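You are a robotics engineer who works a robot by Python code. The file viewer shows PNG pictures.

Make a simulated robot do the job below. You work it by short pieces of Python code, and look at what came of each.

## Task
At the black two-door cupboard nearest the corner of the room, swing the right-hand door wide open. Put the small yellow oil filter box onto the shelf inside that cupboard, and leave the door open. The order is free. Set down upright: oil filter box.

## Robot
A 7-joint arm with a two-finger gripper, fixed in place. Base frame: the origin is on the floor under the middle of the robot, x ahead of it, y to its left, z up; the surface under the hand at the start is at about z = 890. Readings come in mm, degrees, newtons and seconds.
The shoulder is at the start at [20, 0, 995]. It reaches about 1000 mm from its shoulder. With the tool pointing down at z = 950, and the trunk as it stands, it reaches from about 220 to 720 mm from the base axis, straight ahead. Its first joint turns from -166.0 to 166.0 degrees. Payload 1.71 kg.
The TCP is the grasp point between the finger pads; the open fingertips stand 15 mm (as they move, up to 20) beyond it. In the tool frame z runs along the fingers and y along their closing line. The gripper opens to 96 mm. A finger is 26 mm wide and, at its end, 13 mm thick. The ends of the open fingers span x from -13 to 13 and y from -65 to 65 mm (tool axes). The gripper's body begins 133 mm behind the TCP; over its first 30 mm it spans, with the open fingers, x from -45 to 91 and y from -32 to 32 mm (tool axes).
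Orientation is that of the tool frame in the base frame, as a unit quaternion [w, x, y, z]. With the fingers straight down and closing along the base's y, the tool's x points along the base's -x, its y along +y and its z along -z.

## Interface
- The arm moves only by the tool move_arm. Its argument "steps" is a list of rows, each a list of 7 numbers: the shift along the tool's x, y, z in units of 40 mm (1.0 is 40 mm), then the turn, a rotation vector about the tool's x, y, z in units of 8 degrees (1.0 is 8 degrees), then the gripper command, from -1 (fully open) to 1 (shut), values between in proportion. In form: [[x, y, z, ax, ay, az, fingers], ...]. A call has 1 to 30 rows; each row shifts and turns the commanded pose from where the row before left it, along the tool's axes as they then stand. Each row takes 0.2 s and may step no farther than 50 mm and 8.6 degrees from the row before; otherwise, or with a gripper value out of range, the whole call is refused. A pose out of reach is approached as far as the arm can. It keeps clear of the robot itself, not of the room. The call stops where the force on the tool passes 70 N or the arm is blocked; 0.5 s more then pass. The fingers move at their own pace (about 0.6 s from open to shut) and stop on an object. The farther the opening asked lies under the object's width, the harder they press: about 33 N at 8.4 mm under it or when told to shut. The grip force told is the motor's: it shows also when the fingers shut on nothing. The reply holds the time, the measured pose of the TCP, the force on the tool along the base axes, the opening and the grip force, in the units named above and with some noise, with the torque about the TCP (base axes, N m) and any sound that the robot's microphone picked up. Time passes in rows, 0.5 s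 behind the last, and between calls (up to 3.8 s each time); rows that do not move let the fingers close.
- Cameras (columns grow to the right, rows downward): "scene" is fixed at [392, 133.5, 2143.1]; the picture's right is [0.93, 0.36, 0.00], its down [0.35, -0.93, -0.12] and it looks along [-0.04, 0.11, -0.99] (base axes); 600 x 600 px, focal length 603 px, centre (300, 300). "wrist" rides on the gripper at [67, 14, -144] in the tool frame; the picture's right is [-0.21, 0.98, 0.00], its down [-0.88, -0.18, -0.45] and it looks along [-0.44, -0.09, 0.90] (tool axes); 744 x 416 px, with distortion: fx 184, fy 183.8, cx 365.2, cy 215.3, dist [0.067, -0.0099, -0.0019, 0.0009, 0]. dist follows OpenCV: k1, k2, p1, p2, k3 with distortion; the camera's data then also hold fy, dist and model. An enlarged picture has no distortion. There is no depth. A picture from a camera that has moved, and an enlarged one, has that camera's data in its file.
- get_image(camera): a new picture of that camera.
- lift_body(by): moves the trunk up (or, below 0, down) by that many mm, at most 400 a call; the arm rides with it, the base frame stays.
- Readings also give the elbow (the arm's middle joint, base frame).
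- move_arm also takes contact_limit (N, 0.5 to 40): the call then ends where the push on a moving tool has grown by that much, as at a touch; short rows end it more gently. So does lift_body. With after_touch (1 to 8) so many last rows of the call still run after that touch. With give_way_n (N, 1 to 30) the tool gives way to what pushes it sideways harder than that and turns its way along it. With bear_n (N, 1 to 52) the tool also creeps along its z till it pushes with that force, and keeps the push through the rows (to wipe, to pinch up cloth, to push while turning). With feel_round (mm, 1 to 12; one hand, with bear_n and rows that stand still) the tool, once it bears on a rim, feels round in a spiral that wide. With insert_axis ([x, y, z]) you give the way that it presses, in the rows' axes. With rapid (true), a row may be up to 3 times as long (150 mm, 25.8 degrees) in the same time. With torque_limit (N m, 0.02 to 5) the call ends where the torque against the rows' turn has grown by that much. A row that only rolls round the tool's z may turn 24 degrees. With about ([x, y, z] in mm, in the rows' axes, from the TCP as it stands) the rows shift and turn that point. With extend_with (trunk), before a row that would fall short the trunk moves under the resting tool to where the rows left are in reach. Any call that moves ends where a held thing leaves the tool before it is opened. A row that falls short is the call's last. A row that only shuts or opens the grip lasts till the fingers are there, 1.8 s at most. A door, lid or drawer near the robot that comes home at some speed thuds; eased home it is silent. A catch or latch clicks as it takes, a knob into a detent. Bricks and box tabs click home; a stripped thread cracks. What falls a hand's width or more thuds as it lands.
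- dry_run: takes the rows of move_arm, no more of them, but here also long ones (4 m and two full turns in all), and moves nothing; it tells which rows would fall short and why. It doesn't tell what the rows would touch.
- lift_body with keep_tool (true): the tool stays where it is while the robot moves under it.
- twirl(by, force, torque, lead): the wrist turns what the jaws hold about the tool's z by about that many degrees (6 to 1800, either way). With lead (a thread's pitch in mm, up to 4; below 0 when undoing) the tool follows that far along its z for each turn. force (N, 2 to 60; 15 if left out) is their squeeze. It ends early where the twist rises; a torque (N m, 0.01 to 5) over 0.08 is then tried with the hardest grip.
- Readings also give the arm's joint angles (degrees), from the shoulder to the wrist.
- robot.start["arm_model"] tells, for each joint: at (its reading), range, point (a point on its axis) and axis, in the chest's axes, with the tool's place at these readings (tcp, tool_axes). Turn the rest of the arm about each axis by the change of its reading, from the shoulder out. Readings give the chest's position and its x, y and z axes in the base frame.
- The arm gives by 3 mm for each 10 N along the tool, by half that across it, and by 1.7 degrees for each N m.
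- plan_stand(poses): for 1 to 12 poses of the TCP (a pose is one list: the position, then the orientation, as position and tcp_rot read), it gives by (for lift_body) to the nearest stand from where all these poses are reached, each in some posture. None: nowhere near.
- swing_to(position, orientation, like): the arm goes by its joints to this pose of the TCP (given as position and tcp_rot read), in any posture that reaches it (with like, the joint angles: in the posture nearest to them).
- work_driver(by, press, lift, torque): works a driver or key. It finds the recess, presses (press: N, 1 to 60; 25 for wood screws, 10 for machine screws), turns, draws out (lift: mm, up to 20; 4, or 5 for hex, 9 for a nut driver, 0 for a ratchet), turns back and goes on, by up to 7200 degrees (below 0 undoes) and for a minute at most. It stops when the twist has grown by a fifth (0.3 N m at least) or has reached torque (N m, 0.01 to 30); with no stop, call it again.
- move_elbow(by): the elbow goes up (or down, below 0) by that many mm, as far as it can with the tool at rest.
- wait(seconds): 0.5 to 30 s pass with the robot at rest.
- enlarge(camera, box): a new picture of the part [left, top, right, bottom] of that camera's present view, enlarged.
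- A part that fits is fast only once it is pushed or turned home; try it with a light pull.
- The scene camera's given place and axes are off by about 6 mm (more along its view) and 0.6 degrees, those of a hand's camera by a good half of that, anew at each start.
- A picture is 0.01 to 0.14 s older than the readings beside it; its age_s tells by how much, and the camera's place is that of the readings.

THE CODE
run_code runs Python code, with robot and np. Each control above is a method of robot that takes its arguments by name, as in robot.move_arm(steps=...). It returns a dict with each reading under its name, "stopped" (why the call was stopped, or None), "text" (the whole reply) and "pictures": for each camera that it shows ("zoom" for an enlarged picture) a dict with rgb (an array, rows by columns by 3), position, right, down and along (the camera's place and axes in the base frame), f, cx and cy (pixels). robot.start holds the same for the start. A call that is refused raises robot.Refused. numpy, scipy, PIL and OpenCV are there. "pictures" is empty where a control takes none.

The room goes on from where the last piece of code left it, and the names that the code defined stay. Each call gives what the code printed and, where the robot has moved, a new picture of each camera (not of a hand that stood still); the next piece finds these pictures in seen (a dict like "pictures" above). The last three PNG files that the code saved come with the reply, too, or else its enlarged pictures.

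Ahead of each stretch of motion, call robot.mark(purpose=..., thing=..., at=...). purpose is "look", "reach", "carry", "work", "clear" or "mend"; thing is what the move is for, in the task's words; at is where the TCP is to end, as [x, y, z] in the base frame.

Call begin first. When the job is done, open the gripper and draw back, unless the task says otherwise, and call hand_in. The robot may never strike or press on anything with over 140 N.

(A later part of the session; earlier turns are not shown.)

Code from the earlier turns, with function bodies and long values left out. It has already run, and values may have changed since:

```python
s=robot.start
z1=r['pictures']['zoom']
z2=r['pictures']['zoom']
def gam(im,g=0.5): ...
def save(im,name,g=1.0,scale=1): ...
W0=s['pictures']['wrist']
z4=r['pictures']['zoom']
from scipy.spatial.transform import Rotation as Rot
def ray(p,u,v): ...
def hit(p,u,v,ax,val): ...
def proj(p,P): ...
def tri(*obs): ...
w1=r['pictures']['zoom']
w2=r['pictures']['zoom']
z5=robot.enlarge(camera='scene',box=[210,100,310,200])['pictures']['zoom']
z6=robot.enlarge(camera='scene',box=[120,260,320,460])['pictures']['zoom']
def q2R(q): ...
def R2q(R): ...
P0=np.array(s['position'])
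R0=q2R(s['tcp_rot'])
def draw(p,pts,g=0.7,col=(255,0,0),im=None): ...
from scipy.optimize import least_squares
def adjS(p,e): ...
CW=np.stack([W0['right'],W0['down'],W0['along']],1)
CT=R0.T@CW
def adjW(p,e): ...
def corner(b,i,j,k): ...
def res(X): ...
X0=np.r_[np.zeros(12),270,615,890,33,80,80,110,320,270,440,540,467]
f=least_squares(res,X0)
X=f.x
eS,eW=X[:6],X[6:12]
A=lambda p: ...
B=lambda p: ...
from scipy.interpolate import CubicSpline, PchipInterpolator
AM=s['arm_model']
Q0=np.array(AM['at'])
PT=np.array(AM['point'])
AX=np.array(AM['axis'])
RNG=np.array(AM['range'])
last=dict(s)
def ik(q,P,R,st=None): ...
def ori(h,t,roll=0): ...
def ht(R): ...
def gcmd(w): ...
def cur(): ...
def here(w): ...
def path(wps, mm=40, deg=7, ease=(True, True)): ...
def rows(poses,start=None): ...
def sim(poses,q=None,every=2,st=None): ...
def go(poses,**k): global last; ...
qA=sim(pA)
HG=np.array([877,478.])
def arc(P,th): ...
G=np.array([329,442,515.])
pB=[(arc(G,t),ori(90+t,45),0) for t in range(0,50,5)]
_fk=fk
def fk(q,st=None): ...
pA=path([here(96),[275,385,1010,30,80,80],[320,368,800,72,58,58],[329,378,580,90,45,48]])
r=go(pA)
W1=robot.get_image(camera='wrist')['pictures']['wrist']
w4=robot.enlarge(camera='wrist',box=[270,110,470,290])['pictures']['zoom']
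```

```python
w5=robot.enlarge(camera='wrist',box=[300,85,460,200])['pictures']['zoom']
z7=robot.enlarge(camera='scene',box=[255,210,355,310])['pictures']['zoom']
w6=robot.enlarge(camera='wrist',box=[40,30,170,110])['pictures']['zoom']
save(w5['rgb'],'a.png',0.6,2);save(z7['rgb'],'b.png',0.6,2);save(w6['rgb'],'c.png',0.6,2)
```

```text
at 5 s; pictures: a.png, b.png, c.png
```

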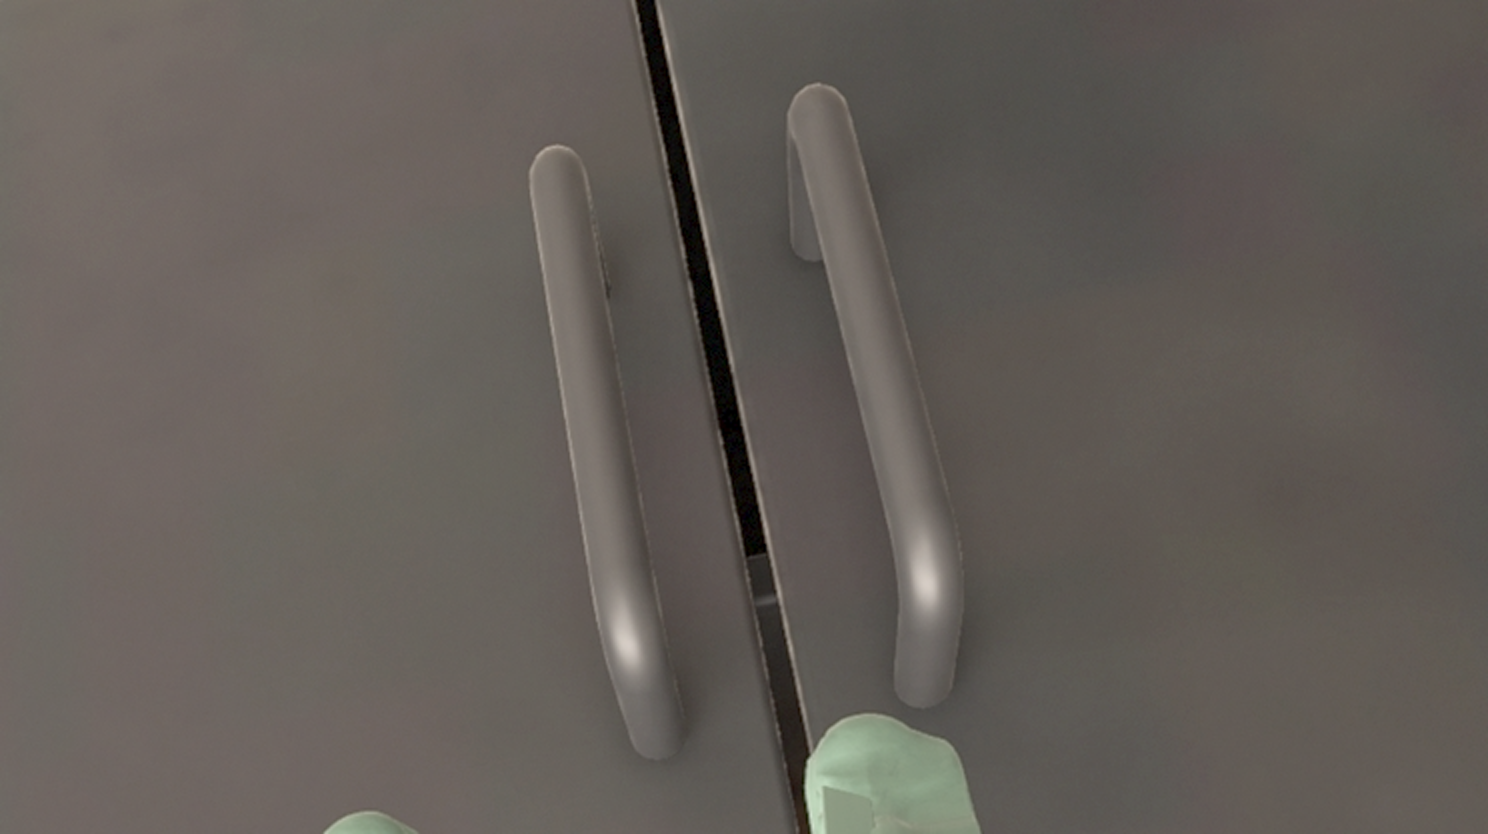

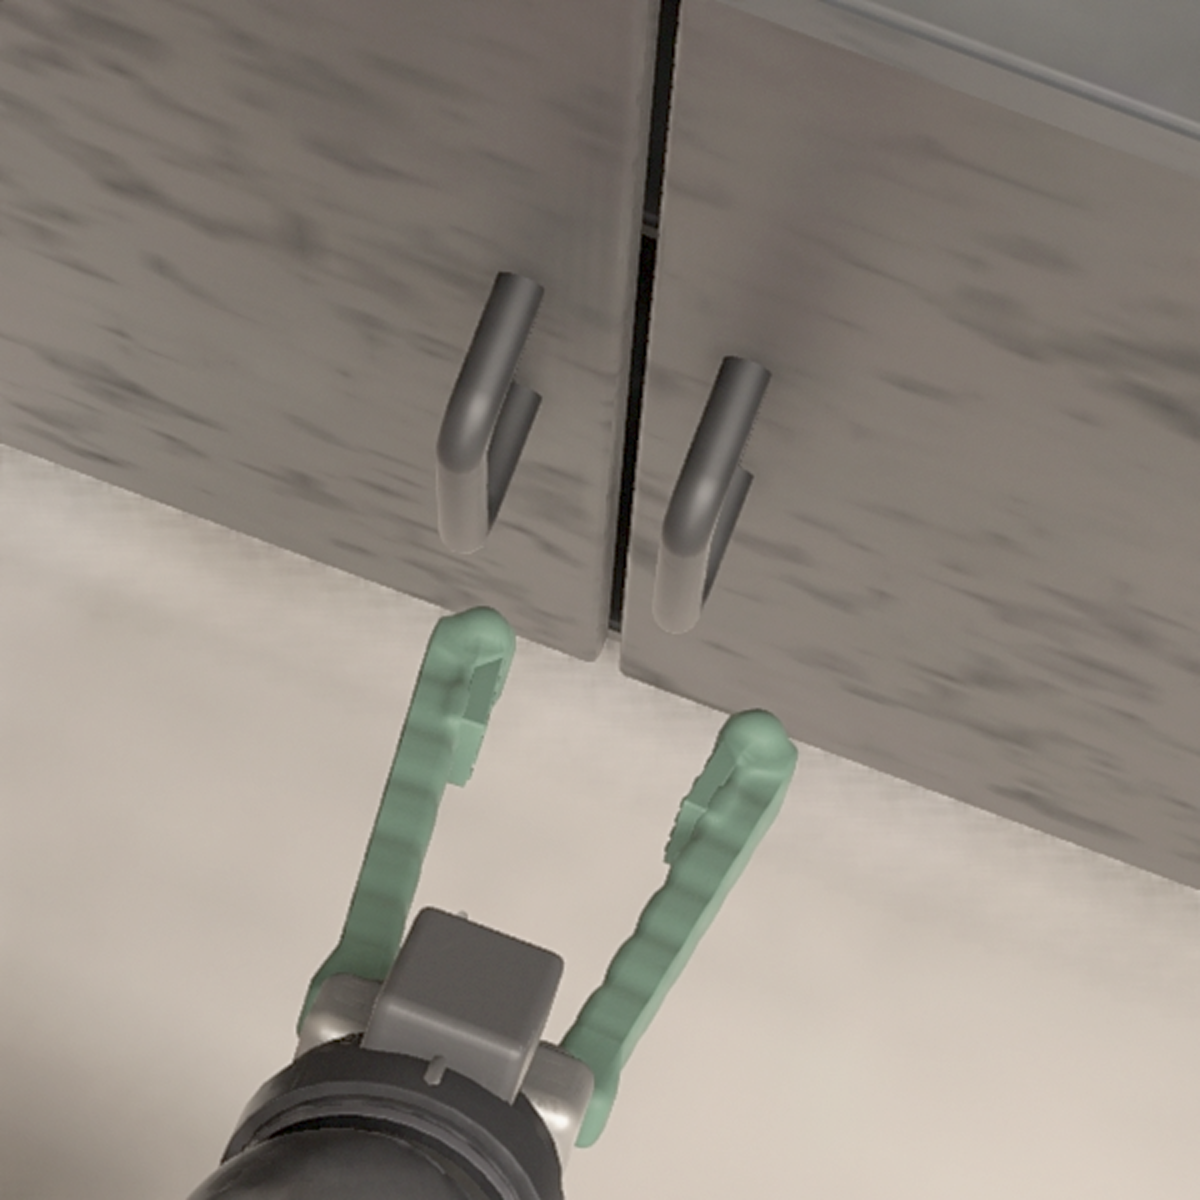

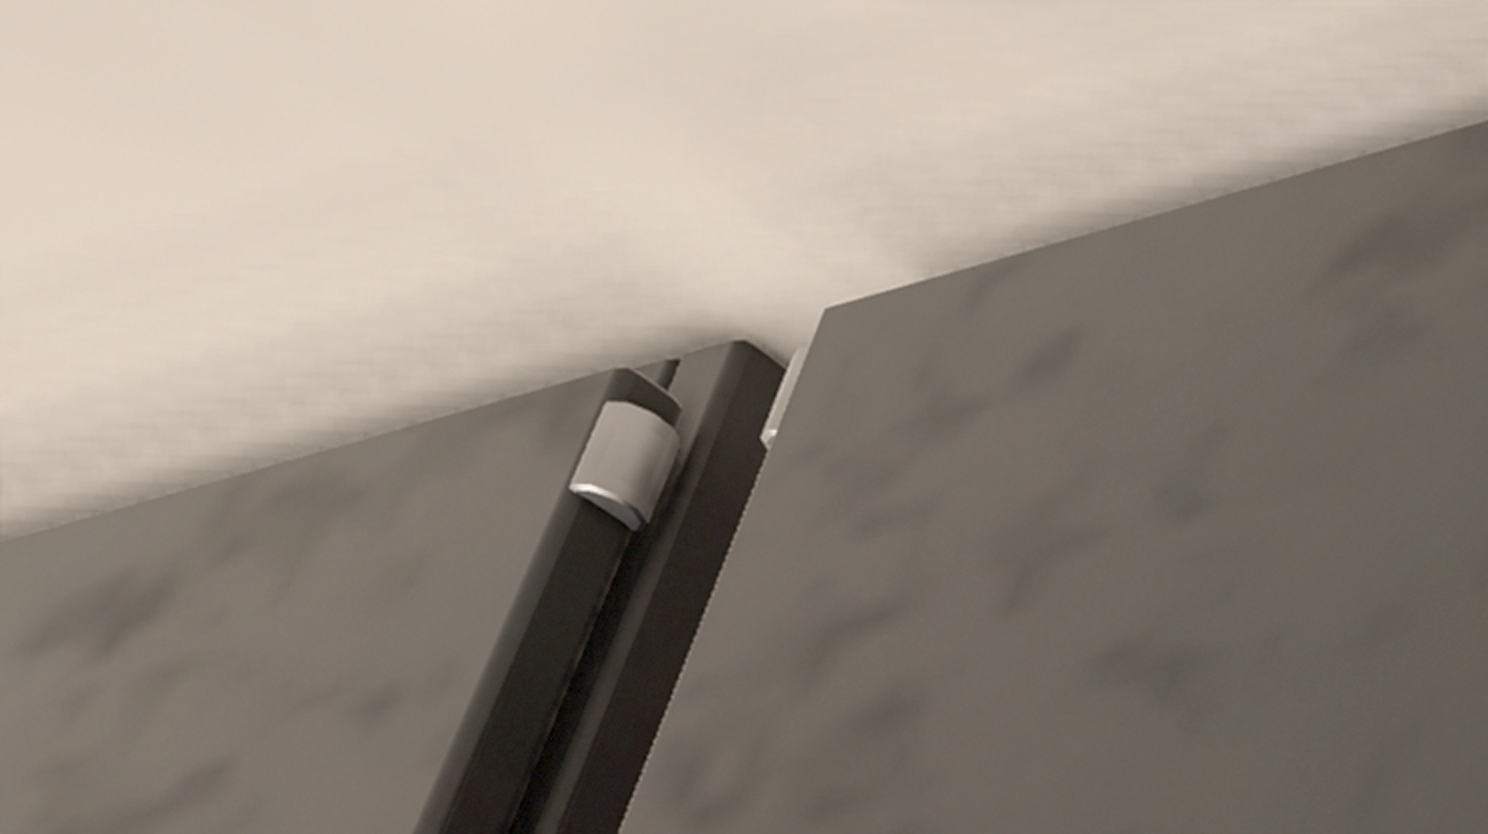

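```python
P1,R1=cur()
h=lambda u,v:np.array([u/2,v/2])
def res2(X):
    r=list(res(X[:24]));eS,eW=X[:6],X[6:12];xr,xl,yh,zh,ye=X[19:24];yd,zt,zl,xh,zb,yb,tb,ys,zs=X[24:33]
    a=adjS(z7,eS);b=adjW(w5,eW)
    for P,u1,u2 in[([xr,yd,zt],h(747,366),h(658,738)),([xl,yd,zt],h(521,281),h(924,687)),([xl,yd,zl],h(519,389),h(812,245)),([(xr+xl)/2,ys,zs],h(651,218),h(766,601))]:
        r+=list((proj(a,P)[0]-u1)/2)+list((proj(b,P)[0]-u2)/3)
    for p,uv,x in[(b,h(575,300),xr),(b,h(603,480),xr),(b,h(850,240),xl),(b,h(905,440),xl),(a,h(681,580),xr),(a,h(462,500),xl)]:
        r.append((hit(p,*uv,1,yh)[0]-x)/0.7)
    r+=list((proj(adjW(w6,eW),[xh,yd,zb])[0]-h(826,308))/6)+list((proj(adjS(z4,eS),[xh,yd,zb])[0]-(193,374))/2)
    c=adjW(w4,eW)
    for sg,u1,u2 in[(1,h(486,636),h(868,378)),(-1,h(755,742),h(560,440))]:
        P=P1+R1@[0,sg*yb,tb];r+=list((proj(a,P)[0]-u1)/3)+list((proj(c,P)[0]-u2)/3)
    r.append((tb-12)/2)
    return np.array(r)
f=least_squares(res2,np.r_[X[:24],472,560,435,877,110,31,12,490,560]);X=f.x
sd=np.sqrt(np.diag(np.linalg.inv(f.jac.T@f.jac)))
print(np.round(X[:12],2).tolist());print('box',X[12:19])
for n,v,e in zip('xr xl yh zh ye yd zt zl xh zb yb tb ys zs'.split(),X[19:],sd[19:]):print(n,round(v,1),round(e,1))
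print(f.fun);eS,eW=X[:6],X[6:12]
```

```text
[4.49, 2.81, -3.57, -0.15, -0.44, -0.37, -3.34, 0.03, -5.78, 0.04, 0.31, -0.25]
box [281.4 624.7 892.8  30.8  83.5  84.   97.9]
xr 328.8 0.7
xl 273.3 0.8
yh 443.4 1.5
zh 499.2 7.2
ye 465.8 1.1
yd 481.0 1.4
zt 507.4 1.7
zl 389.8 2.7
xh 895.6 3.4
zb 37.3 6.5
yb 32.2 0.7
tb 17.1 1.5
ys 515.7 1.8
zs 460.2 2.5
[ 1.1  0.7 -0.4 -0.3 -1.  -0.8 -1.3  0.  -2.3  0.2  1.3 -1.   0.7  0.2  0.2  0.1 -0.   0.1 -0.3  0.2 -0.2 -0.1  0.6 -0.2  0.   0.6  0.2 -0.1 -0.6  0.3  0.2
 -0.2 -0.5 -0.2 -0.3 -0.  -0.1 -0.5 -0.1 -0.8 -0.3 -0.8  0.1  0.5 -0.   0.6 -0.1 -1.1  0.6 -2.   0.6  0.2  1.7 -1.  -0.7 -0.1 -0.  -1.1 -0.2  0.3 -0.3 -1.
 -0.9  1.4 -0.7  6.5  2.8 -0.6  1.   0.1  0.2  0.5 -0.9  1.3  0.2 -0.8 -0.3 -0.2 -0.9 -1.5  0.5  0.   1.7 -0.6 -0.2  0.5  1.1  2.5]
at 5 s; pictures: none, as the robot has not moved
```

```python
def res2(X):
    r=list(res(X[:24]));eS,eW=X[:6],X[6:12];xr,xl,yh,zh,ye=X[19:24];yd,zt,zl,xh,zb,yb,tb=X[24:31]
    a=adjS(z7,eS);b=adjW(w5,eW)
    for P,u1,u2 in[([xr,yd,zt],h(747,366),h(658,738)),([xl,yd,zt],h(521,281),h(924,687)),([xl,yd,zl],h(519,389),h(812,245))]:
        r+=list((proj(a,P)[0]-u1)/2)+list((proj(b,P)[0]-u2)/3)
    for p,uv,x in[(b,h(575,300),xr),(b,h(603,480),xr),(b,h(850,240),xl),(b,h(905,440),xl),(a,h(681,580),xr),(a,h(462,500),xl)]:
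        r.append((hit(p,*uv,1,yh)[0]-x)/0.7)
    r+=list((proj(adjW(w6,eW),[xh,yd,zb])[0]-h(826,308))/6)+list((proj(adjS(z4,eS),[xh,yd,zb])[0]-(193,374))/2)
    c=adjW(w4,eW)
    for sg,u1,u2 in[(1,h(486,636),h(868,378)),(-1,h(755,742),h(560,440))]:
        P=P1+R1@[0,sg*yb,tb];r+=list((proj(a,P)[0]-u1)/5)+list((proj(c,P)[0]-u2)/[4,8])
    r.append((tb-13)/3)
    return np.array(r)
f=least_squares(res2,X[:31]);X=f.x
sd=np.sqrt(np.diag(np.linalg.inv(f.jac.T@f.jac)))
print(np.round(X[:12],2).tolist());print('box',X[12:19])
for n,v,e in zip('xr xl yh zh ye yd zt zl xh zb yb tb'.split(),X[19:],sd[19:]):print(n,round(v,1),round(e,1))
print(f.fun);eS,eW=X[:6],X[6:12]
for y in(490,500,510,520):print(y,hit(A(z7),*h(651,218),1,y),hit(B(w5),*h(766,601),1,y))
print(hit(A(z4),475,301,1,X[24]),hit(A(z1),284,431,1,X[24]),hit(A(z4),233,380,2,0),hit(B(w6),*h(742,340),2,0),tri((A(z4),233,380),(B(w6),*h(742,340))))
```

```text
[4.62, 1.96, -6.22, -0.05, -0.43, -0.18, -0.04, 0.35, -3.61, 0.03, 0.07, -0.28]
box [279.6 625.4 891.4  31.   83.5  84.1  97.4]
xr 328.6 0.8
xl 273.0 1.0
yh 443.7 1.7
zh 501.5 7.5
ye 466.7 1.2
yd 482.8 1.7
zt 503.7 2.1
zl 385.7 3.1
xh 893.8 3.5
zb 36.8 6.8
yb 32.3 1.0
tb 18.1 2.2
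[ 1.2  0.5 -0.8 -0.1 -1.  -0.4 -0.   0.1 -1.4  0.1  0.3 -1.1  0.3  0.1  0.2  0.1 -0.   0.1 -0.3  0.2 -0.1 -0.2  0.6 -0.2  0.   0.4  0.1 -0.1 -0.2  0.3  0.2
 -0.1 -0.5 -0.1 -0.1  0.2 -0.1 -0.2 -0.1 -0.4  0.1 -0.6  0.4  0.3  0.4  0.3  0.2 -1.3  0.7 -1.1  0.3 -0.1  1.4  0.2 -0.2 -0.1  0.1  0.1  0.1  0.1 -0.1  0.1
 -0.4  1.2 -0.4 -0.1  0.1  0.5 -1.   0.2 -0.3 -0.6 -0.  -0.5 -0.  -0.6  0.6  0.1  1.5  0.   0.3  0.5  1.2  1.7]
490 [300.3 490.  579.7] [300.7 490.  472.2]
500 [297.6 500.  535.8] [300.3 500.  466. ]
510 [294.8 510.  491.9] [299.8 510.  459.7]
520 [292.1 520.  448. ] [299.3 520.  453.5]
[893.4 482.8 799.9] [306.5 482.8  33.9] [950.3 499.2   0. ] [954.9 500.5   0. ] (array([948.7, 498. ,   6.1]), [0.2, 0.2])
at 5 s; pictures: none, as the robot has not moved
```

```python
HG=np.array([893,492.]);G=np.array([328.6,445,462.])
p=path([here(48),[329,418,496,90,45,40],[*G,90,45,38]],mm=30)
pull=[(arc(G,t),ori(90+t,45),0) for t in np.arange(4,41,4)]
print(robot.dry_run(steps=rows(p+pull))['text'])
robot.mark(purpose='reach',thing='handle of the right-hand cupboard door',at=G.tolist())
r=go(p+[(G,ori(90,45),0)])
w7=robot.enlarge(camera='wrist',box=[290,130,450,270])['pictures']['zoom']
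z8=robot.enlarge(camera='scene',box=[255,210,355,310])['pictures']['zoom']
save(w7['rgb'],'a.png',0.6);save(z8['rgb'],'b.png',0.6)
```

```text
every row is in reach
t: 7.3
position: [328.0, 444.9, 461.8]
tcp_rot: [-0.272, 0.654, -0.651, -0.272]
contact_force: [0.7, 0.0, 0.6]
torque: [0.02, -0.01, 0.01]
grip_width: 8.9
grasp_force: 32.7
joint angles: [-19.9, 89.9, 22.7, 102.2, -37.9, -33.6, -38.2]
elbow: [395.9, 152.7, 958.2]
joints allow a turn about the tool's z of: [320.0, -220.0]
trunk travel left (down, up): [-74.0, 311.0]
chest position: [15.9, 0.3, 994.6]
chest axes: [[0.9999, 0.0, -0.0167], [0.0, 1.0, 0.0], [0.0167, 0.0, 0.9999]]
head/tilt/roll [90.2 44.7 -0.1]
at 7 s; pictures: scene, wrist, a.png, b.png
```

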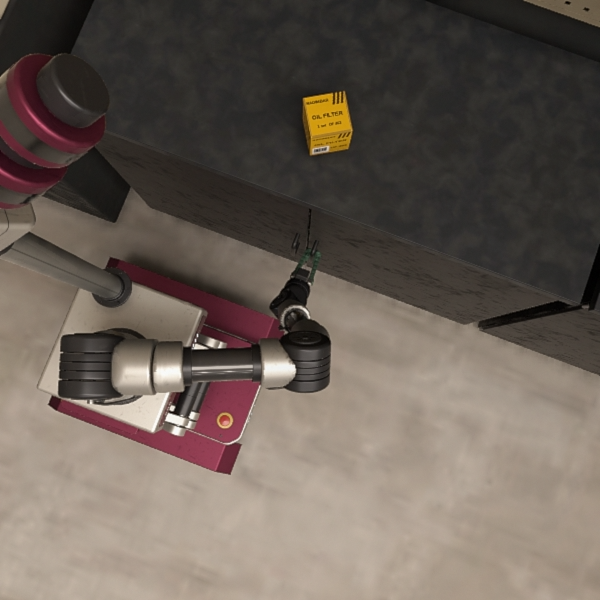

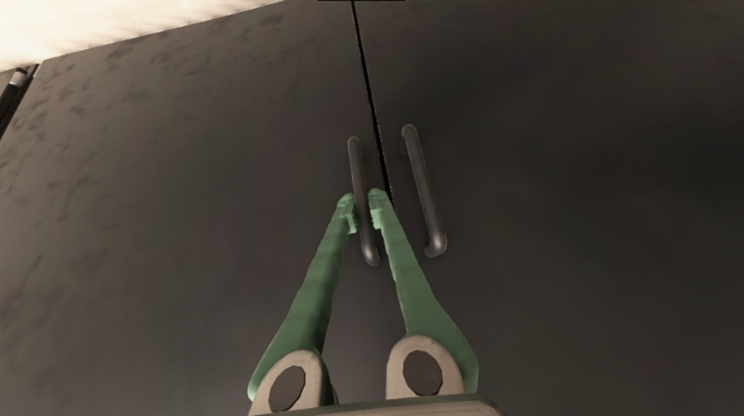

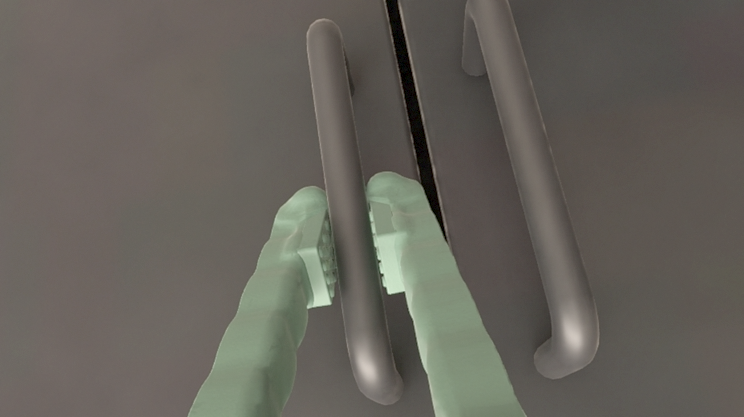

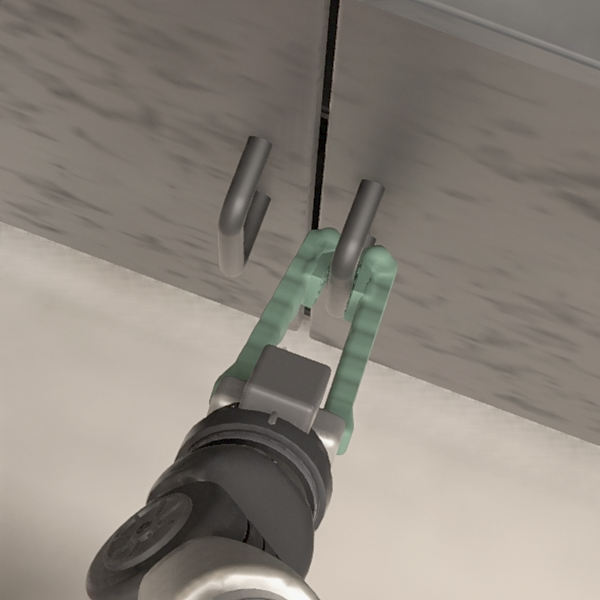

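```python
ths=np.cumsum([0.5,1,1.5,2,2.5]+[2.9]*10+[2,1.2,0.5])
print(ths[-1])
pull=[(arc(G,t),ori(90+t,45),0) for t in ths]
robot.mark(purpose='work',thing='right-hand cupboard door',at=pull[-1][0].tolist())
r=go(pull,give_way_n=12)
z9=robot.enlarge(camera='scene',box=[250,170,600,520])['pictures']['zoom']
W2=robot.get_image(camera='wrist')['pictures']['wrist']
save(z9['rgb'],'a.png',0.6,2);save(W2['rgb'],'b.png',0.6,2)
```

```text
40.199999999999996
t: 11.3
position: [489.4, 90.1, 462.3]
tcp_rot: [-0.158, 0.837, -0.39, -0.35]
contact_force: [-2.4, -3.5, 1.9]
torque: [0.02, 0.09, 0.04]
grip_width: 8.7
grasp_force: 33.0
joint angles: [0.5, 92.4, -7.6, 62.6, -137.3, -67.5, 15.0]
elbow: [420.7, -8.9, 939.4]
joints allow a turn about the tool's z of: [160.0, -200.0]
trunk travel left (down, up): [-74.0, 311.0]
chest position: [15.8, 0.1, 994.6]
chest axes: [[0.9999, 0.0, -0.0166], [0.0, 1.0, 0.0001], [0.0166, -0.0001, 0.9999]]
head/tilt/roll [130.2  44.8   0.5]
at 11 s; pictures: scene, wrist, a.png, b.png
```

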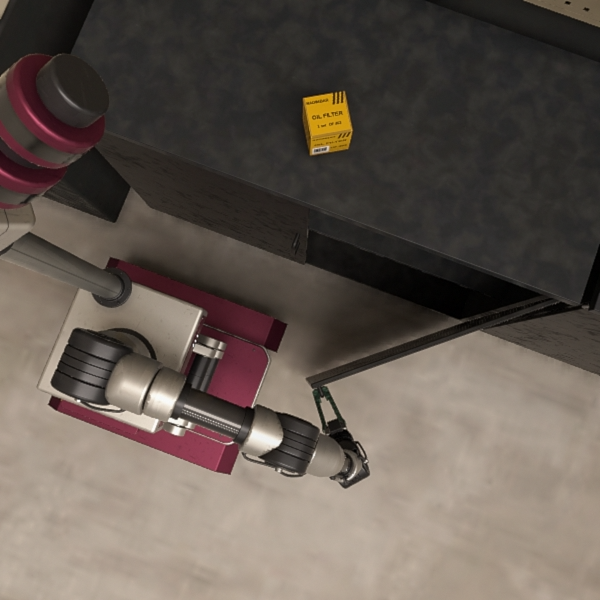

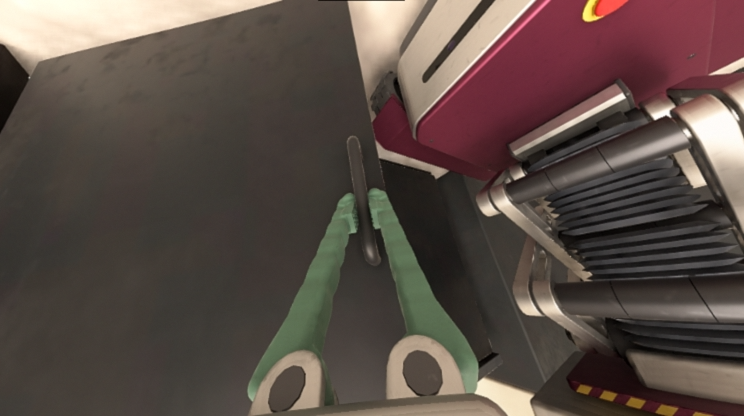

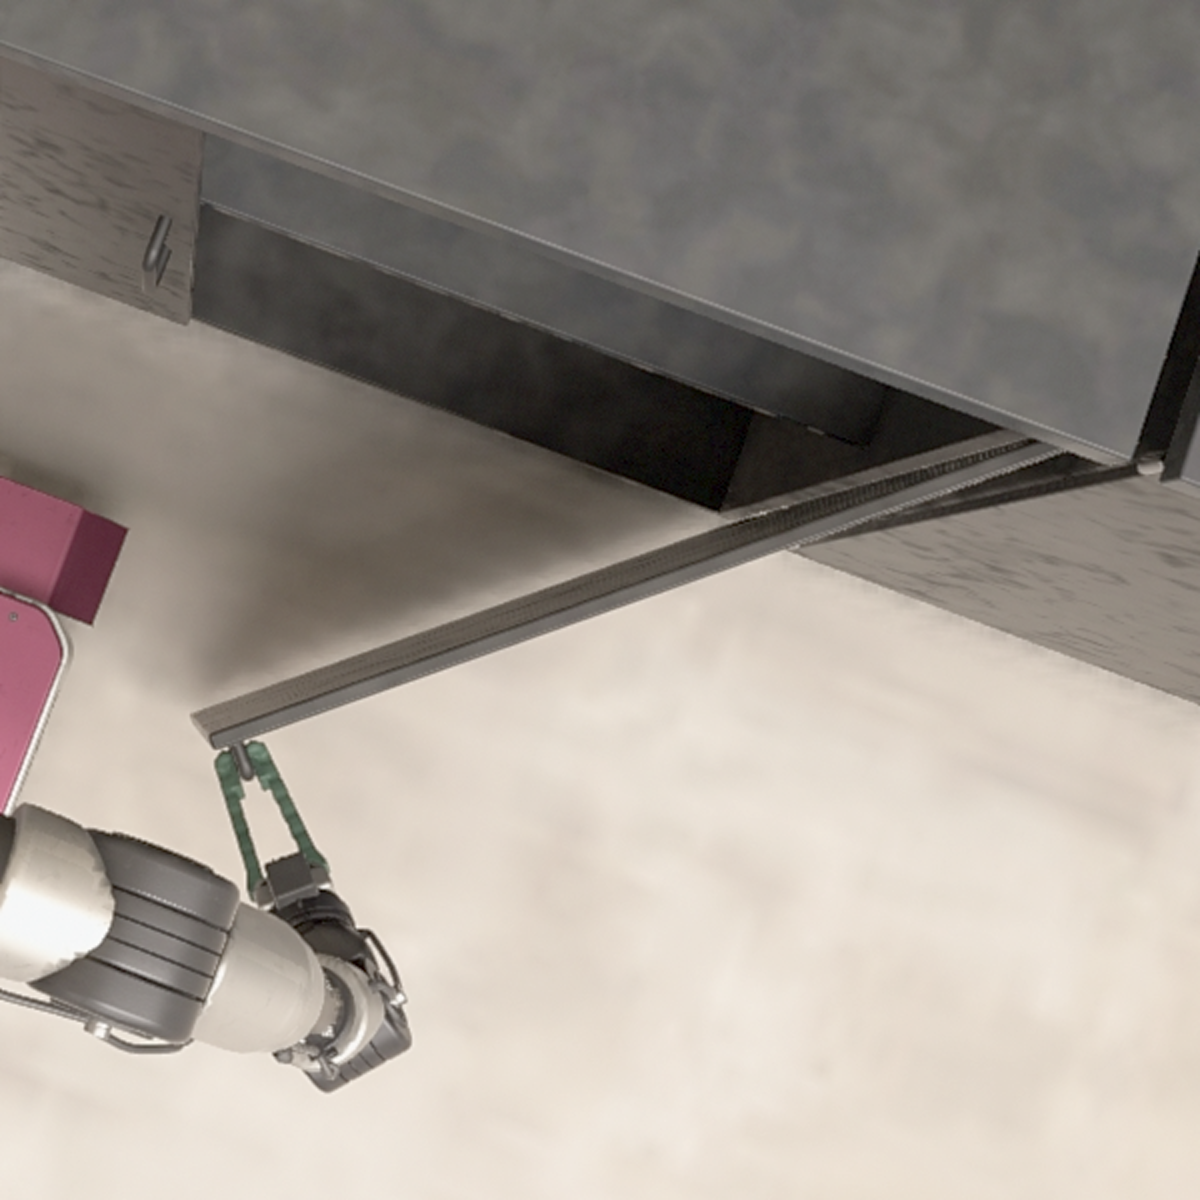

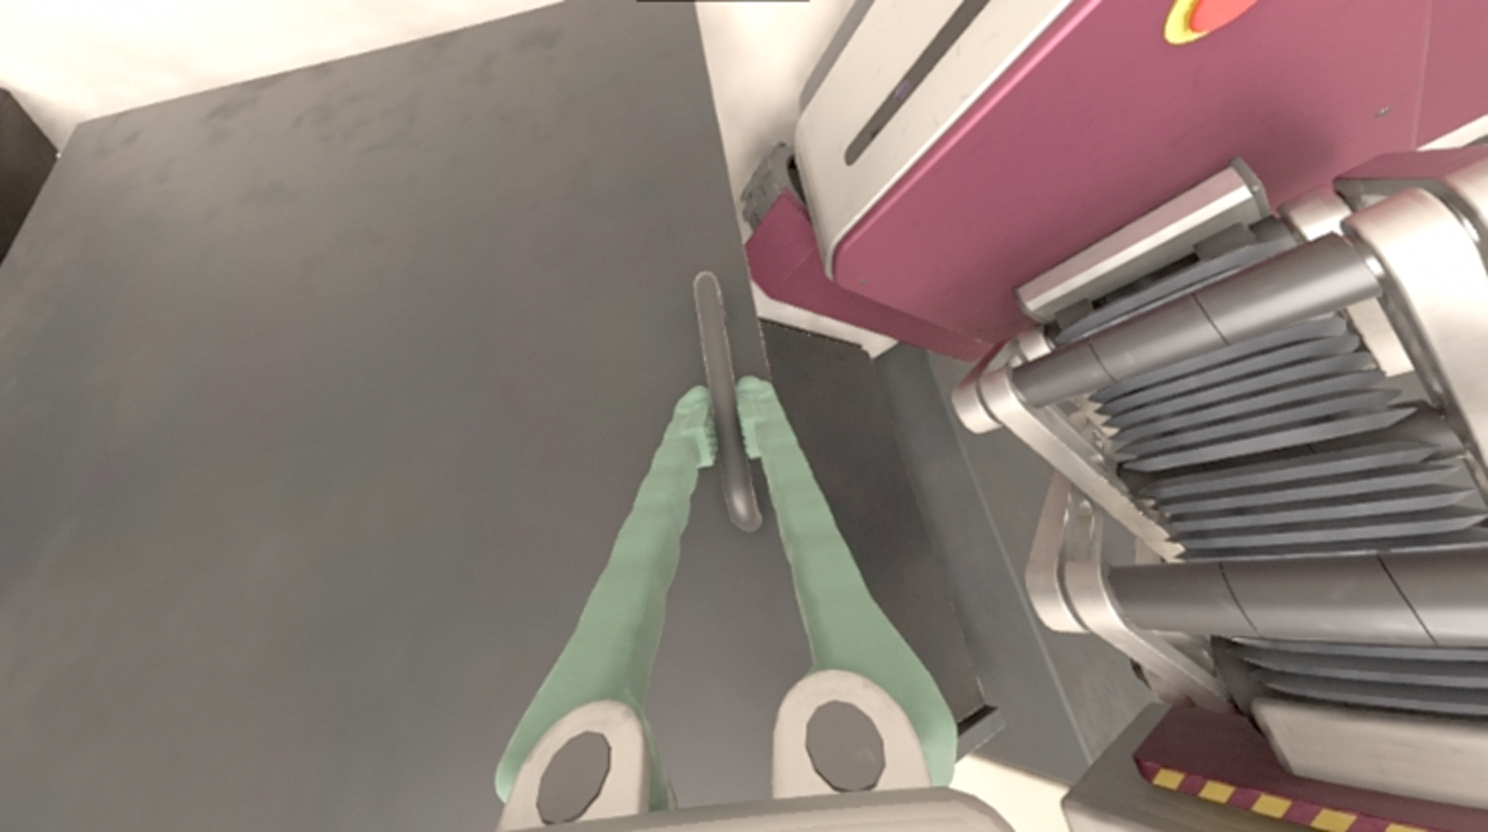

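```python
w8=robot.enlarge(camera='wrist',box=[455,330,535,390])['pictures']['zoom'];save(w8['rgb'],'a.png',0.6)
print('left door top',hit(B(W2),*h(985,707),1,483),'worktop lower edge',hit(A(z7),*h(1000,103),1,466.7),hit(A(z7),*h(1000,62),1,466.7))
print('shelf',hit(A(z9),*h(205,203),2,455),hit(A(z9),*h(868,443),2,455),hit(A(z9),*h(890,388),2,455),'floor',hit(A(z9),*h(722,511),1,503))
def sdbox(P,lo,hi):
    d=np.maximum(np.array(lo)-P,P-np.array(hi));return np.linalg.norm(np.maximum(d,0),axis=1)+np.minimum(d.max(1),0)
def toolpts(p,R,w):
    tips=[[x,sg*(w/2+8),11,9] for sg in(-1,1) for x in(-3,3)]
    fing=[[x,sg*((w/2+9)*(1-a)+44*a),-110*a,10] for sg in(-1,1) for x in(-4,4) for a in(.2,.4,.6,.8,1)]
    body=[[x,y,z,5] for x in(-42,0,45,88) for y in(-42,42) for z in(-136,-163)]+[[0,0,z,52] for z in(-185,-210,-235)]+[[0,0,-257,70]]
    return {k:np.c_[np.array(v)[:,:3]@R.T+p,np.array(v)[:,3]] for k,v in dict(tip=tips,fing=fing,body=body).items()}
def armpts(q):
    pts=fk(q)[2];a=np.linspace(0,1,9)[:,None]
    return np.r_[np.c_[pts[1]*(1-a)+pts[3]*a,np.full(9,60)],np.c_[pts[4]*(1-a)+pts[5]*a,np.full(9,55)],[[*pts[3],80]]]
SHZ=455
def clear(Ps,th):
    P=Ps[:,:3];c,s_=np.cos(np.radians(-th)),np.sin(np.radians(-th));d=P[:,:2]-HG
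    Pd=np.c_[HG[0]+c*d[:,0]-s_*d[:,1],HG[1]+s_*d[:,0]+c*d[:,1],P[:,2]]
    o=dict(door=sdbox(Pd,[303,483,30],[894,502,865]),top=sdbox(P,[-330,466,845],[925,1100,893]),left=sdbox(P,[-300,483,30],[299,502,865]),lh=sdbox(P,[267,438,380],[279,483,510]),shelf=sdbox(P,[-280,515,SHZ-20],[880,1050,SHZ]),side=sdbox(P,[872,502,0],[900,1050,870]),trunk=sdbox(P,[-200,-170,250],[230,170,815]))
    o={k:(v-Ps[:,3]).min() for k,v in o.items()};k=min(o,key=o.get);return f'{k}:{o[k]:.0f}'
def check(poses,ths,q=None,extra=None):
    q=np.array(last['joint angles']) if q is None else q
    for i,(p,r,w) in enumerate(poses):
        th=ths if np.isscalar(ths) else ths[i]
        q,e=ik(q,p,r);T=toolpts(p,r,w);T['arm']=armpts(q)
        if extra is not None:T['box']=np.c_[extra@r.T+p,np.zeros(len(extra))]
        print(i,p.round(),np.round(ht(r)[:2]),q.round(),round(e,2),{k:clear(v,th) for k,v in T.items()})
    return q
def pushpose(th,gap=0):
    a=np.clip((th-40)/62,0,1);hd=-10+16*a;tl=48-26*a;R=ori(hd,tl);rr=460-45*a
    c=arc(np.array([HG[0]-rr,502+10+gap,790]),th)
    return [*(c-R[:,2]*11),hd,tl,0]
P,R=cur();back=P-R[:,2]*45
pC=path([here(36),[*back,128,47,36],[450,25,640,92,58,20],[375,105,750,48,62,0],[420,200,795,10,55,0],pushpose(40,22)])
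print(len(pC));q=check(pC,40.2)
tt=np.arange(40,106,5);pD=[(np.array(a[:3]),ori(a[3],a[4]),0) for a in map(pushpose,tt)]
check(pD,tt,q)
print(robot.dry_run(steps=rows(pC))['text'])
print(robot.dry_run(steps=rows(pC[::2]+pD))['text'])
```

```text
left door top [-281.4  483.   854.7] worktop lower edge [369.3 466.7 866.1] [367.3 466.7 892.7]
shelf [295.1 516.2 455. ] [874.8 520.5 455. ] [877.3 570.2 455. ] floor [883.7 503.    3.4]
24
0 [498.  82. 472.] [130.  45.] [   1.   91.   -8.   63. -137.  -68.   15.] 0.0 {'tip': 'door:30', 'fing': 'door:52', 'body': 'door:110', 'arm': 'door:61'}
1 [510.  66. 495.] [128.  47.] [   2.   88.   -9.   66. -137.  -67.   15.] 0.0 {'tip': 'door:50', 'fing': 'door:71', 'body': 'door:127', 'arm': 'door:82'}
2 [505.  51. 530.] [123.  50.] [   3.   80.   -9.   78. -134.  -61.   14.] 0.0 {'tip': 'door:57', 'fing': 'door:77', 'body': 'door:128', 'arm': 'trunk:120'}
3 [494.  41. 558.] [116.  52.] [   5.   73.   -9.   88. -131.  -55.   12.] 0.0 {'tip': 'door:60', 'fing': 'door:79', 'body': 'door:126', 'arm': 'trunk:120'}
4 [482.  34. 582.] [110.  54.] [   6.   68.   -8.   97. -126.  -50.   11.] 0.0 {'tip': 'door:61', 'fing': 'door:79', 'body': 'door:123', 'arm': 'trunk:120'}
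5 [470.  29. 605.] [103.  56.] [   8.   63.   -7.  105. -121.  -45.   10.] 0.0 {'tip': 'door:63', 'fing': 'door:80', 'body': 'door:121', 'arm': 'trunk:120'}
6 [458.  26. 626.] [96. 57.] [   9.   58.   -6.  113. -116.  -41.    9.] 0.0 {'tip': 'door:64', 'fing': 'door:81', 'body': 'door:119', 'arm': 'trunk:120'}
7 [446.  25. 647.] [90. 58.] [  11.   54.   -5.  119. -110.  -38.    8.] 0.0 {'tip': 'door:63', 'fing': 'door:80', 'body': 'door:116', 'arm': 'trunk:120'}
8 [432.  31. 667.] [83. 59.] [  12.   49.   -3.  126. -102.  -34.    6.] 0.0 {'tip': 'door:58', 'fing': 'door:74', 'body': 'door:109', 'arm': 'trunk:120'}
9 [417.  41. 687.] [76. 60.] [ 13.  45.  -1. 133. -91. -31.   2.] 0.0 {'tip': 'door:52', 'fing': 'door:67', 'body': 'door:99', 'arm': 'trunk:120'}
10 [402.  55. 705.] [70. 61.] [ 12.  41.   1. 139. -78. -29.  -3.] 0.0 {'tip': 'door:47', 'fing': 'door:60', 'body': 'trunk:73', 'arm': 'trunk:117'}
11 [389.  70. 721.] [63. 61.] [  9.  38.   2. 145. -64. -29.  -7.] 0.0 {'tip': 'door:47', 'fing': 'door:57', 'body': 'trunk:46', 'arm': 'trunk:112'}
12 [380.  87. 736.] [56. 62.] [  4.  34.   1. 147. -52. -30.  -8.] 0.08 {'tip': 'door:45', 'fing': 'door:56', 'body': 'trunk:30', 'arm': 'trunk:120'}
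13 [375. 102. 748.] [49. 62.] [ -1.  31.   1. 147. -41. -30.  -6.] 0.19 {'tip': 'door:43', 'fing': 'door:52', 'body': 'trunk:19', 'arm': 'trunk:120'}
14 [376. 118. 759.] [42. 62.] [ -7.  28.   1. 147. -31. -30.  -4.] 0.25 {'tip': 'door:39', 'fing': 'door:47', 'body': 'trunk:21', 'arm': 'trunk:120'}
15 [381. 135. 769.] [36. 61.] [-13.  26.   1. 147. -20. -30.  -2.] 0.26 {'tip': 'door:37', 'fing': 'door:42', 'body': 'trunk:27', 'arm': 'trunk:120'}
16 [388. 154. 779.] [29. 60.] [-21.  25.   0. 147.  -8. -29.  -1.] 0.24 {'tip': 'door:40', 'fing': 'door:40', 'body': 'trunk:33', 'arm': 'trunk:120'}
17 [398. 172. 787.] [22. 58.] [-28.  25.  -1. 147.   5. -29.  -0.] 0.17 {'tip': 'door:46', 'fing': 'door:43', 'body': 'trunk:39', 'arm': 'trunk:120'}
18 [409. 188. 792.] [16. 56.] [-36.  25.  -4. 147.  17. -28.  -1.] 0.07 {'tip': 'door:50', 'fing': 'door:48', 'body': 'trunk:47', 'arm': 'trunk:120'}
19 [422. 201. 795.] [ 9. 55.] [-43.  27.  -7. 146.  29. -28.  -2.] 0.0 {'tip': 'door:52', 'fing': 'door:53', 'body': 'trunk:59', 'arm': 'trunk:120'}
20 [443. 212. 797.] [ 3. 53.] [-49.  29. -12. 141.  40. -26.  -4.] 0.0 {'tip': 'door:46', 'fing': 'door:51', 'body': 'trunk:68', 'arm': 'trunk:120'}
21 [472. 222. 798.] [-4. 51.] [-54.  32. -17. 135.  52. -25.  -8.] 0.0 {'tip': 'door:34', 'fing': 'door:41', 'body': 'trunk:84', 'arm': 'trunk:120'}
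22 [495. 227. 798.] [-8. 49.] [-58.  35. -21. 130.  60. -23. -11.] 0.0 {'tip': 'door:23', 'fing': 'door:33', 'body': 'door:82', 'arm': 'trunk:120'}
23 [506. 230. 798.] [-10.  48.] [-59.  37. -23. 128.  65. -22. -14.] 0.0 {'tip': 'door:18', 'fing': 'door:28', 'body': 'door:80', 'arm': 'trunk:120'}
0 [521. 213. 798.] [-10.  48.] [-56.  37. -22. 128.  60. -22. -12.] 0.0 {'tip': 'door:-6', 'fing': 'door:4', 'body': 'door:63', 'arm': 'trunk:120'}
1 [549. 185. 798.] [-9. 46.] [-48.  37. -19. 128.  48. -25.  -6.] 0.0 {'tip': 'door:-5', 'fing': 'door:7', 'body': 'door:69', 'arm': 'trunk:120'}
2 [579. 159. 798.] [-7. 44.] [-40.  38. -17. 127.  38. -28.  -2.] 0.0 {'tip': 'door:-5', 'fing': 'door:9', 'body': 'door:72', 'arm': 'trunk:120'}
3 [611. 136. 797.] [-6. 42.] [-34.  39. -15. 125.  30. -30.  -0.] 0.0 {'tip': 'door:-5', 'fing': 'door:12', 'body': 'door:77', 'arm': 'trunk:120'}
4 [644. 117. 797.] [-5. 40.] [-29.  41. -13. 121.  24. -31.   1.] 0.0 {'tip': 'door:-4', 'fing': 'door:14', 'body': 'door:82', 'arm': 'trunk:120'}
5 [679. 101. 797.] [-4. 38.] [-24.  44. -12. 117.  18. -32.   2.] 0.0 {'tip': 'door:-4', 'fing': 'door:16', 'body': 'door:88', 'arm': 'trunk:120'}
6 [715.  87. 796.] [-2. 35.] [-20.  46. -11. 112.  14. -32.   3.] 0.0 {'tip': 'door:-3', 'fing': 'door:19', 'body': 'door:94', 'arm': 'trunk:120'}
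7 [752.  78. 796.] [-1. 33.] [-16.  49. -10. 106.  10. -31.   3.] 0.0 {'tip': 'door:-3', 'fing': 'door:21', 'body': 'door:100', 'arm': 'trunk:120'}
8 [789.  71. 796.] [ 0. 31.] [-13.  52.  -9.  99.   7. -30.   4.] 0.0 {'tip': 'door:-2', 'fing': 'door:23', 'body': 'door:106', 'arm': 'trunk:120'}
9 [826.  68. 795.] [ 2. 29.] [-11.  56.  -7.  91.   4. -28.   4.] 0.0 {'tip': 'door:-1', 'fing': 'door:25', 'body': 'door:112', 'arm': 'trunk:120'}
10 [863.  68. 795.] [ 3. 27.] [ -9.  60.  -6.  83.   1. -26.   5.] 0.0 {'tip': 'door:-1', 'fing': 'door:27', 'body': 'door:118', 'arm': 'trunk:120'}
11 [900.  71. 795.] [ 4. 25.] [ -7.  64.  -4.  73.  -1. -23.   5.] 0.0 {'tip': 'door:-0', 'fing': 'door:28', 'body': 'door:122', 'arm': 'trunk:120'}
12 [936.  77. 794.] [ 5. 23.] [ -6.  69.  -3.  62.  -4. -20.   6.] 0.0 {'tip': 'door:-1', 'fing': 'door:28', 'body': 'door:122', 'arm': 'trunk:120'}
13 [971.  85. 794.] [ 6. 22.] [ -5.  76.  -1.  48.  -6. -13.   6.] 0.0 {'tip': 'door:-1', 'fing': 'door:26', 'body': 'door:119', 'arm': 'trunk:120'}
would fall short: row 14, 15, 16, 17, 18, 19, 20, 21 (row 14: joint 4 at its end (1 is at the shoulder); short by 21.0 mm and 7.0 degrees; another posture of the arm reaches the last pose; with extend_with the robot looks for a place from which the rows are in reach)
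would fall short: row 8, 9, 10, 11 (row 8: joint 4 at its end (1 is at the shoulder); short by 39.0 mm and 14.0 degrees; another posture of the arm reaches the last pose; with extend_with the robot looks for a place from which the rows are in reach)
at 11 s; pictures: scene, wrist, a.png
```

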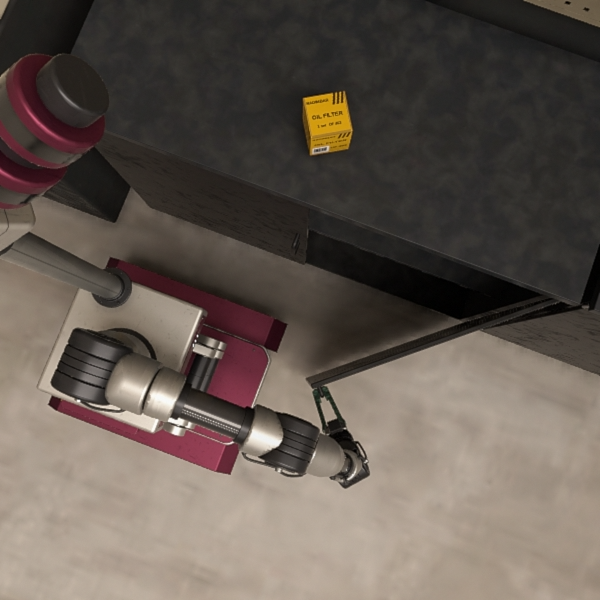

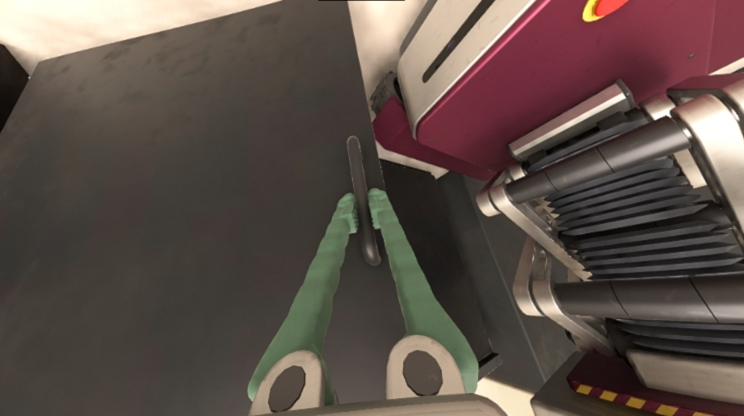

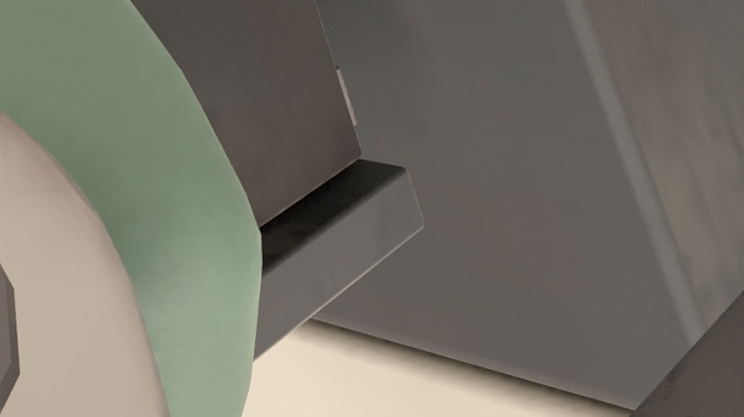

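```python
pC=path([here(36),[*back,128,47,36],[470,35,680,94,64,20],[396,95,815,52,77,0],[430,192,825,12,66,0],pushpose(40,22)],mm=44,deg=7.6)
print(len(pC));q=check(pC,40.2)
print(robot.dry_run(steps=rows(pC))['text'])
print(robot.dry_run(steps=rows(pC[::2]+pD))['text'])
```

```text
24
0 [499.  81. 473.] [130.  46.] [   1.   91.   -8.   63. -137.  -68.   15.] 0.0 {'tip': 'door:32', 'fing': 'door:53', 'body': 'door:112', 'arm': 'door:62'}
1 [510.  64. 499.] [128.  47.] [   2.   87.   -9.   67. -137.  -67.   15.] 0.0 {'tip': 'door:51', 'fing': 'door:72', 'body': 'door:127', 'arm': 'door:85'}
2 [506.  53. 539.] [122.  51.] [   3.   78.   -9.   80. -134.  -60.   14.] 0.0 {'tip': 'door:56', 'fing': 'door:75', 'body': 'door:124', 'arm': 'trunk:120'}
3 [499.  46. 577.] [116.  54.] [   3.   70.   -9.   91. -130.  -54.   14.] 0.0 {'tip': 'door:57', 'fing': 'door:75', 'body': 'door:118', 'arm': 'trunk:120'}
4 [491.  40. 611.] [109.  57.] [   3.   63.  -10.  100. -126.  -48.   14.] 0.0 {'tip': 'door:57', 'fing': 'door:73', 'body': 'door:110', 'arm': 'trunk:120'}
5 [482.  37. 642.] [103.  60.] [   3.   57.  -10.  108. -122.  -44.   16.] 0.0 {'tip': 'door:56', 'fing': 'door:71', 'body': 'door:102', 'arm': 'trunk:120'}
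6 [473.  35. 672.] [96. 63.] [   2.   50.  -11.  115. -119.  -40.   18.] 0.0 {'tip': 'door:55', 'fing': 'door:68', 'body': 'door:93', 'arm': 'trunk:120'}
7 [462.  36. 700.] [89. 66.] [  -0.   45.  -12.  121. -115.  -36.   22.] 0.0 {'tip': 'door:52', 'fing': 'door:64', 'body': 'door:84', 'arm': 'trunk:120'}
8 [448.  42. 729.] [82. 69.] [  -4.   38.  -13.  127. -113.  -32.   28.] 0.0 {'tip': 'door:46', 'fing': 'door:57', 'body': 'door:75', 'arm': 'trunk:120'}
9 [432.  51. 756.] [76. 72.] [  -9.   32.  -16.  132. -113.  -29.   37.] 0.0 {'tip': 'door:41', 'fing': 'door:51', 'body': 'door:73', 'arm': 'trunk:120'}
10 [416.  63. 781.] [69. 74.] [ -15.   27.  -19.  136. -116.  -26.   50.] 0.0 {'tip': 'door:35', 'fing': 'door:42', 'body': 'door:75', 'arm': 'trunk:120'}
11 [404.  77. 801.] [62. 76.] [ -23.   23.  -23.  138. -120.  -24.   65.] 0.0 {'tip': 'door:34', 'fing': 'door:38', 'body': 'door:83', 'arm': 'trunk:120'}
12 [397.  90. 813.] [55. 77.] [ -31.   20.  -27.  139. -124.  -22.   79.] 0.0 {'tip': 'door:32', 'fing': 'door:36', 'body': 'door:91', 'arm': 'trunk:120'}
13 [397. 104. 817.] [47. 77.] [ -36.   19.  -28.  139. -124.  -21.   89.] 0.0 {'tip': 'door:25', 'fing': 'door:28', 'body': 'door:92', 'arm': 'trunk:120'}
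14 [400. 121. 820.] [40. 76.] [ -40.   19.  -29.  140. -121.  -18.   97.] 0.0 {'tip': 'door:18', 'fing': 'door:19', 'body': 'door:94', 'arm': 'trunk:120'}
15 [405. 140. 822.] [33. 74.] [ -43.   19.  -29.  140. -117.  -15.  104.] 0.0 {'tip': 'door:19', 'fing': 'door:15', 'body': 'door:95', 'arm': 'trunk:120'}
16 [412. 158. 824.] [26. 72.] [ -46.   19.  -28.  139. -112.  -11.  110.] 0.0 {'tip': 'door:27', 'fing': 'door:17', 'body': 'door:95', 'arm': 'trunk:120'}
17 [420. 176. 825.] [19. 69.] [ -48.   20.  -25.  139. -105.   -5.  113.] 0.0 {'tip': 'door:35', 'fing': 'door:27', 'body': 'door:94', 'arm': 'trunk:120'}
18 [429. 191. 825.] [13. 66.] [ -39.   20.  -11.  138. -102.    4.  119.] 0.0 {'tip': 'door:40', 'fing': 'door:36', 'body': 'door:96', 'arm': 'trunk:120'}
19 [442. 203. 823.] [ 6. 63.] [ -34.   22.   -1.  136. -106.   13.  131.] 0.0 {'tip': 'door:40', 'fing': 'door:41', 'body': 'door:95', 'arm': 'trunk:120'}
20 [461. 214. 816.] [ 0. 58.] [ -34.   25.    3.  135. -109.   21.  142.] 0.0 {'tip': 'door:36', 'fing': 'door:39', 'body': 'door:92', 'arm': 'trunk:120'}
21 [483. 223. 808.] [-5. 53.] [ -35.   30.    4.  132. -110.   29.  149.] 0.0 {'tip': 'door:28', 'fing': 'door:35', 'body': 'door:88', 'arm': 'trunk:120'}
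22 [498. 228. 801.] [-8. 50.] [ -37.   33.    4.  129. -110.   34.  153.] 0.0 {'tip': 'door:21', 'fing': 'door:30', 'body': 'door:83', 'arm': 'trunk:120'}
23 [506. 230. 798.] [-10.  48.] [ -38.   35.    4.  128. -110.   36.  155.] 0.0 {'tip': 'door:18', 'fing': 'door:28', 'body': 'door:80', 'arm': 'trunk:120'}
every row is in reach
every row is in reach
at 11 s; pictures: scene, wrist
```

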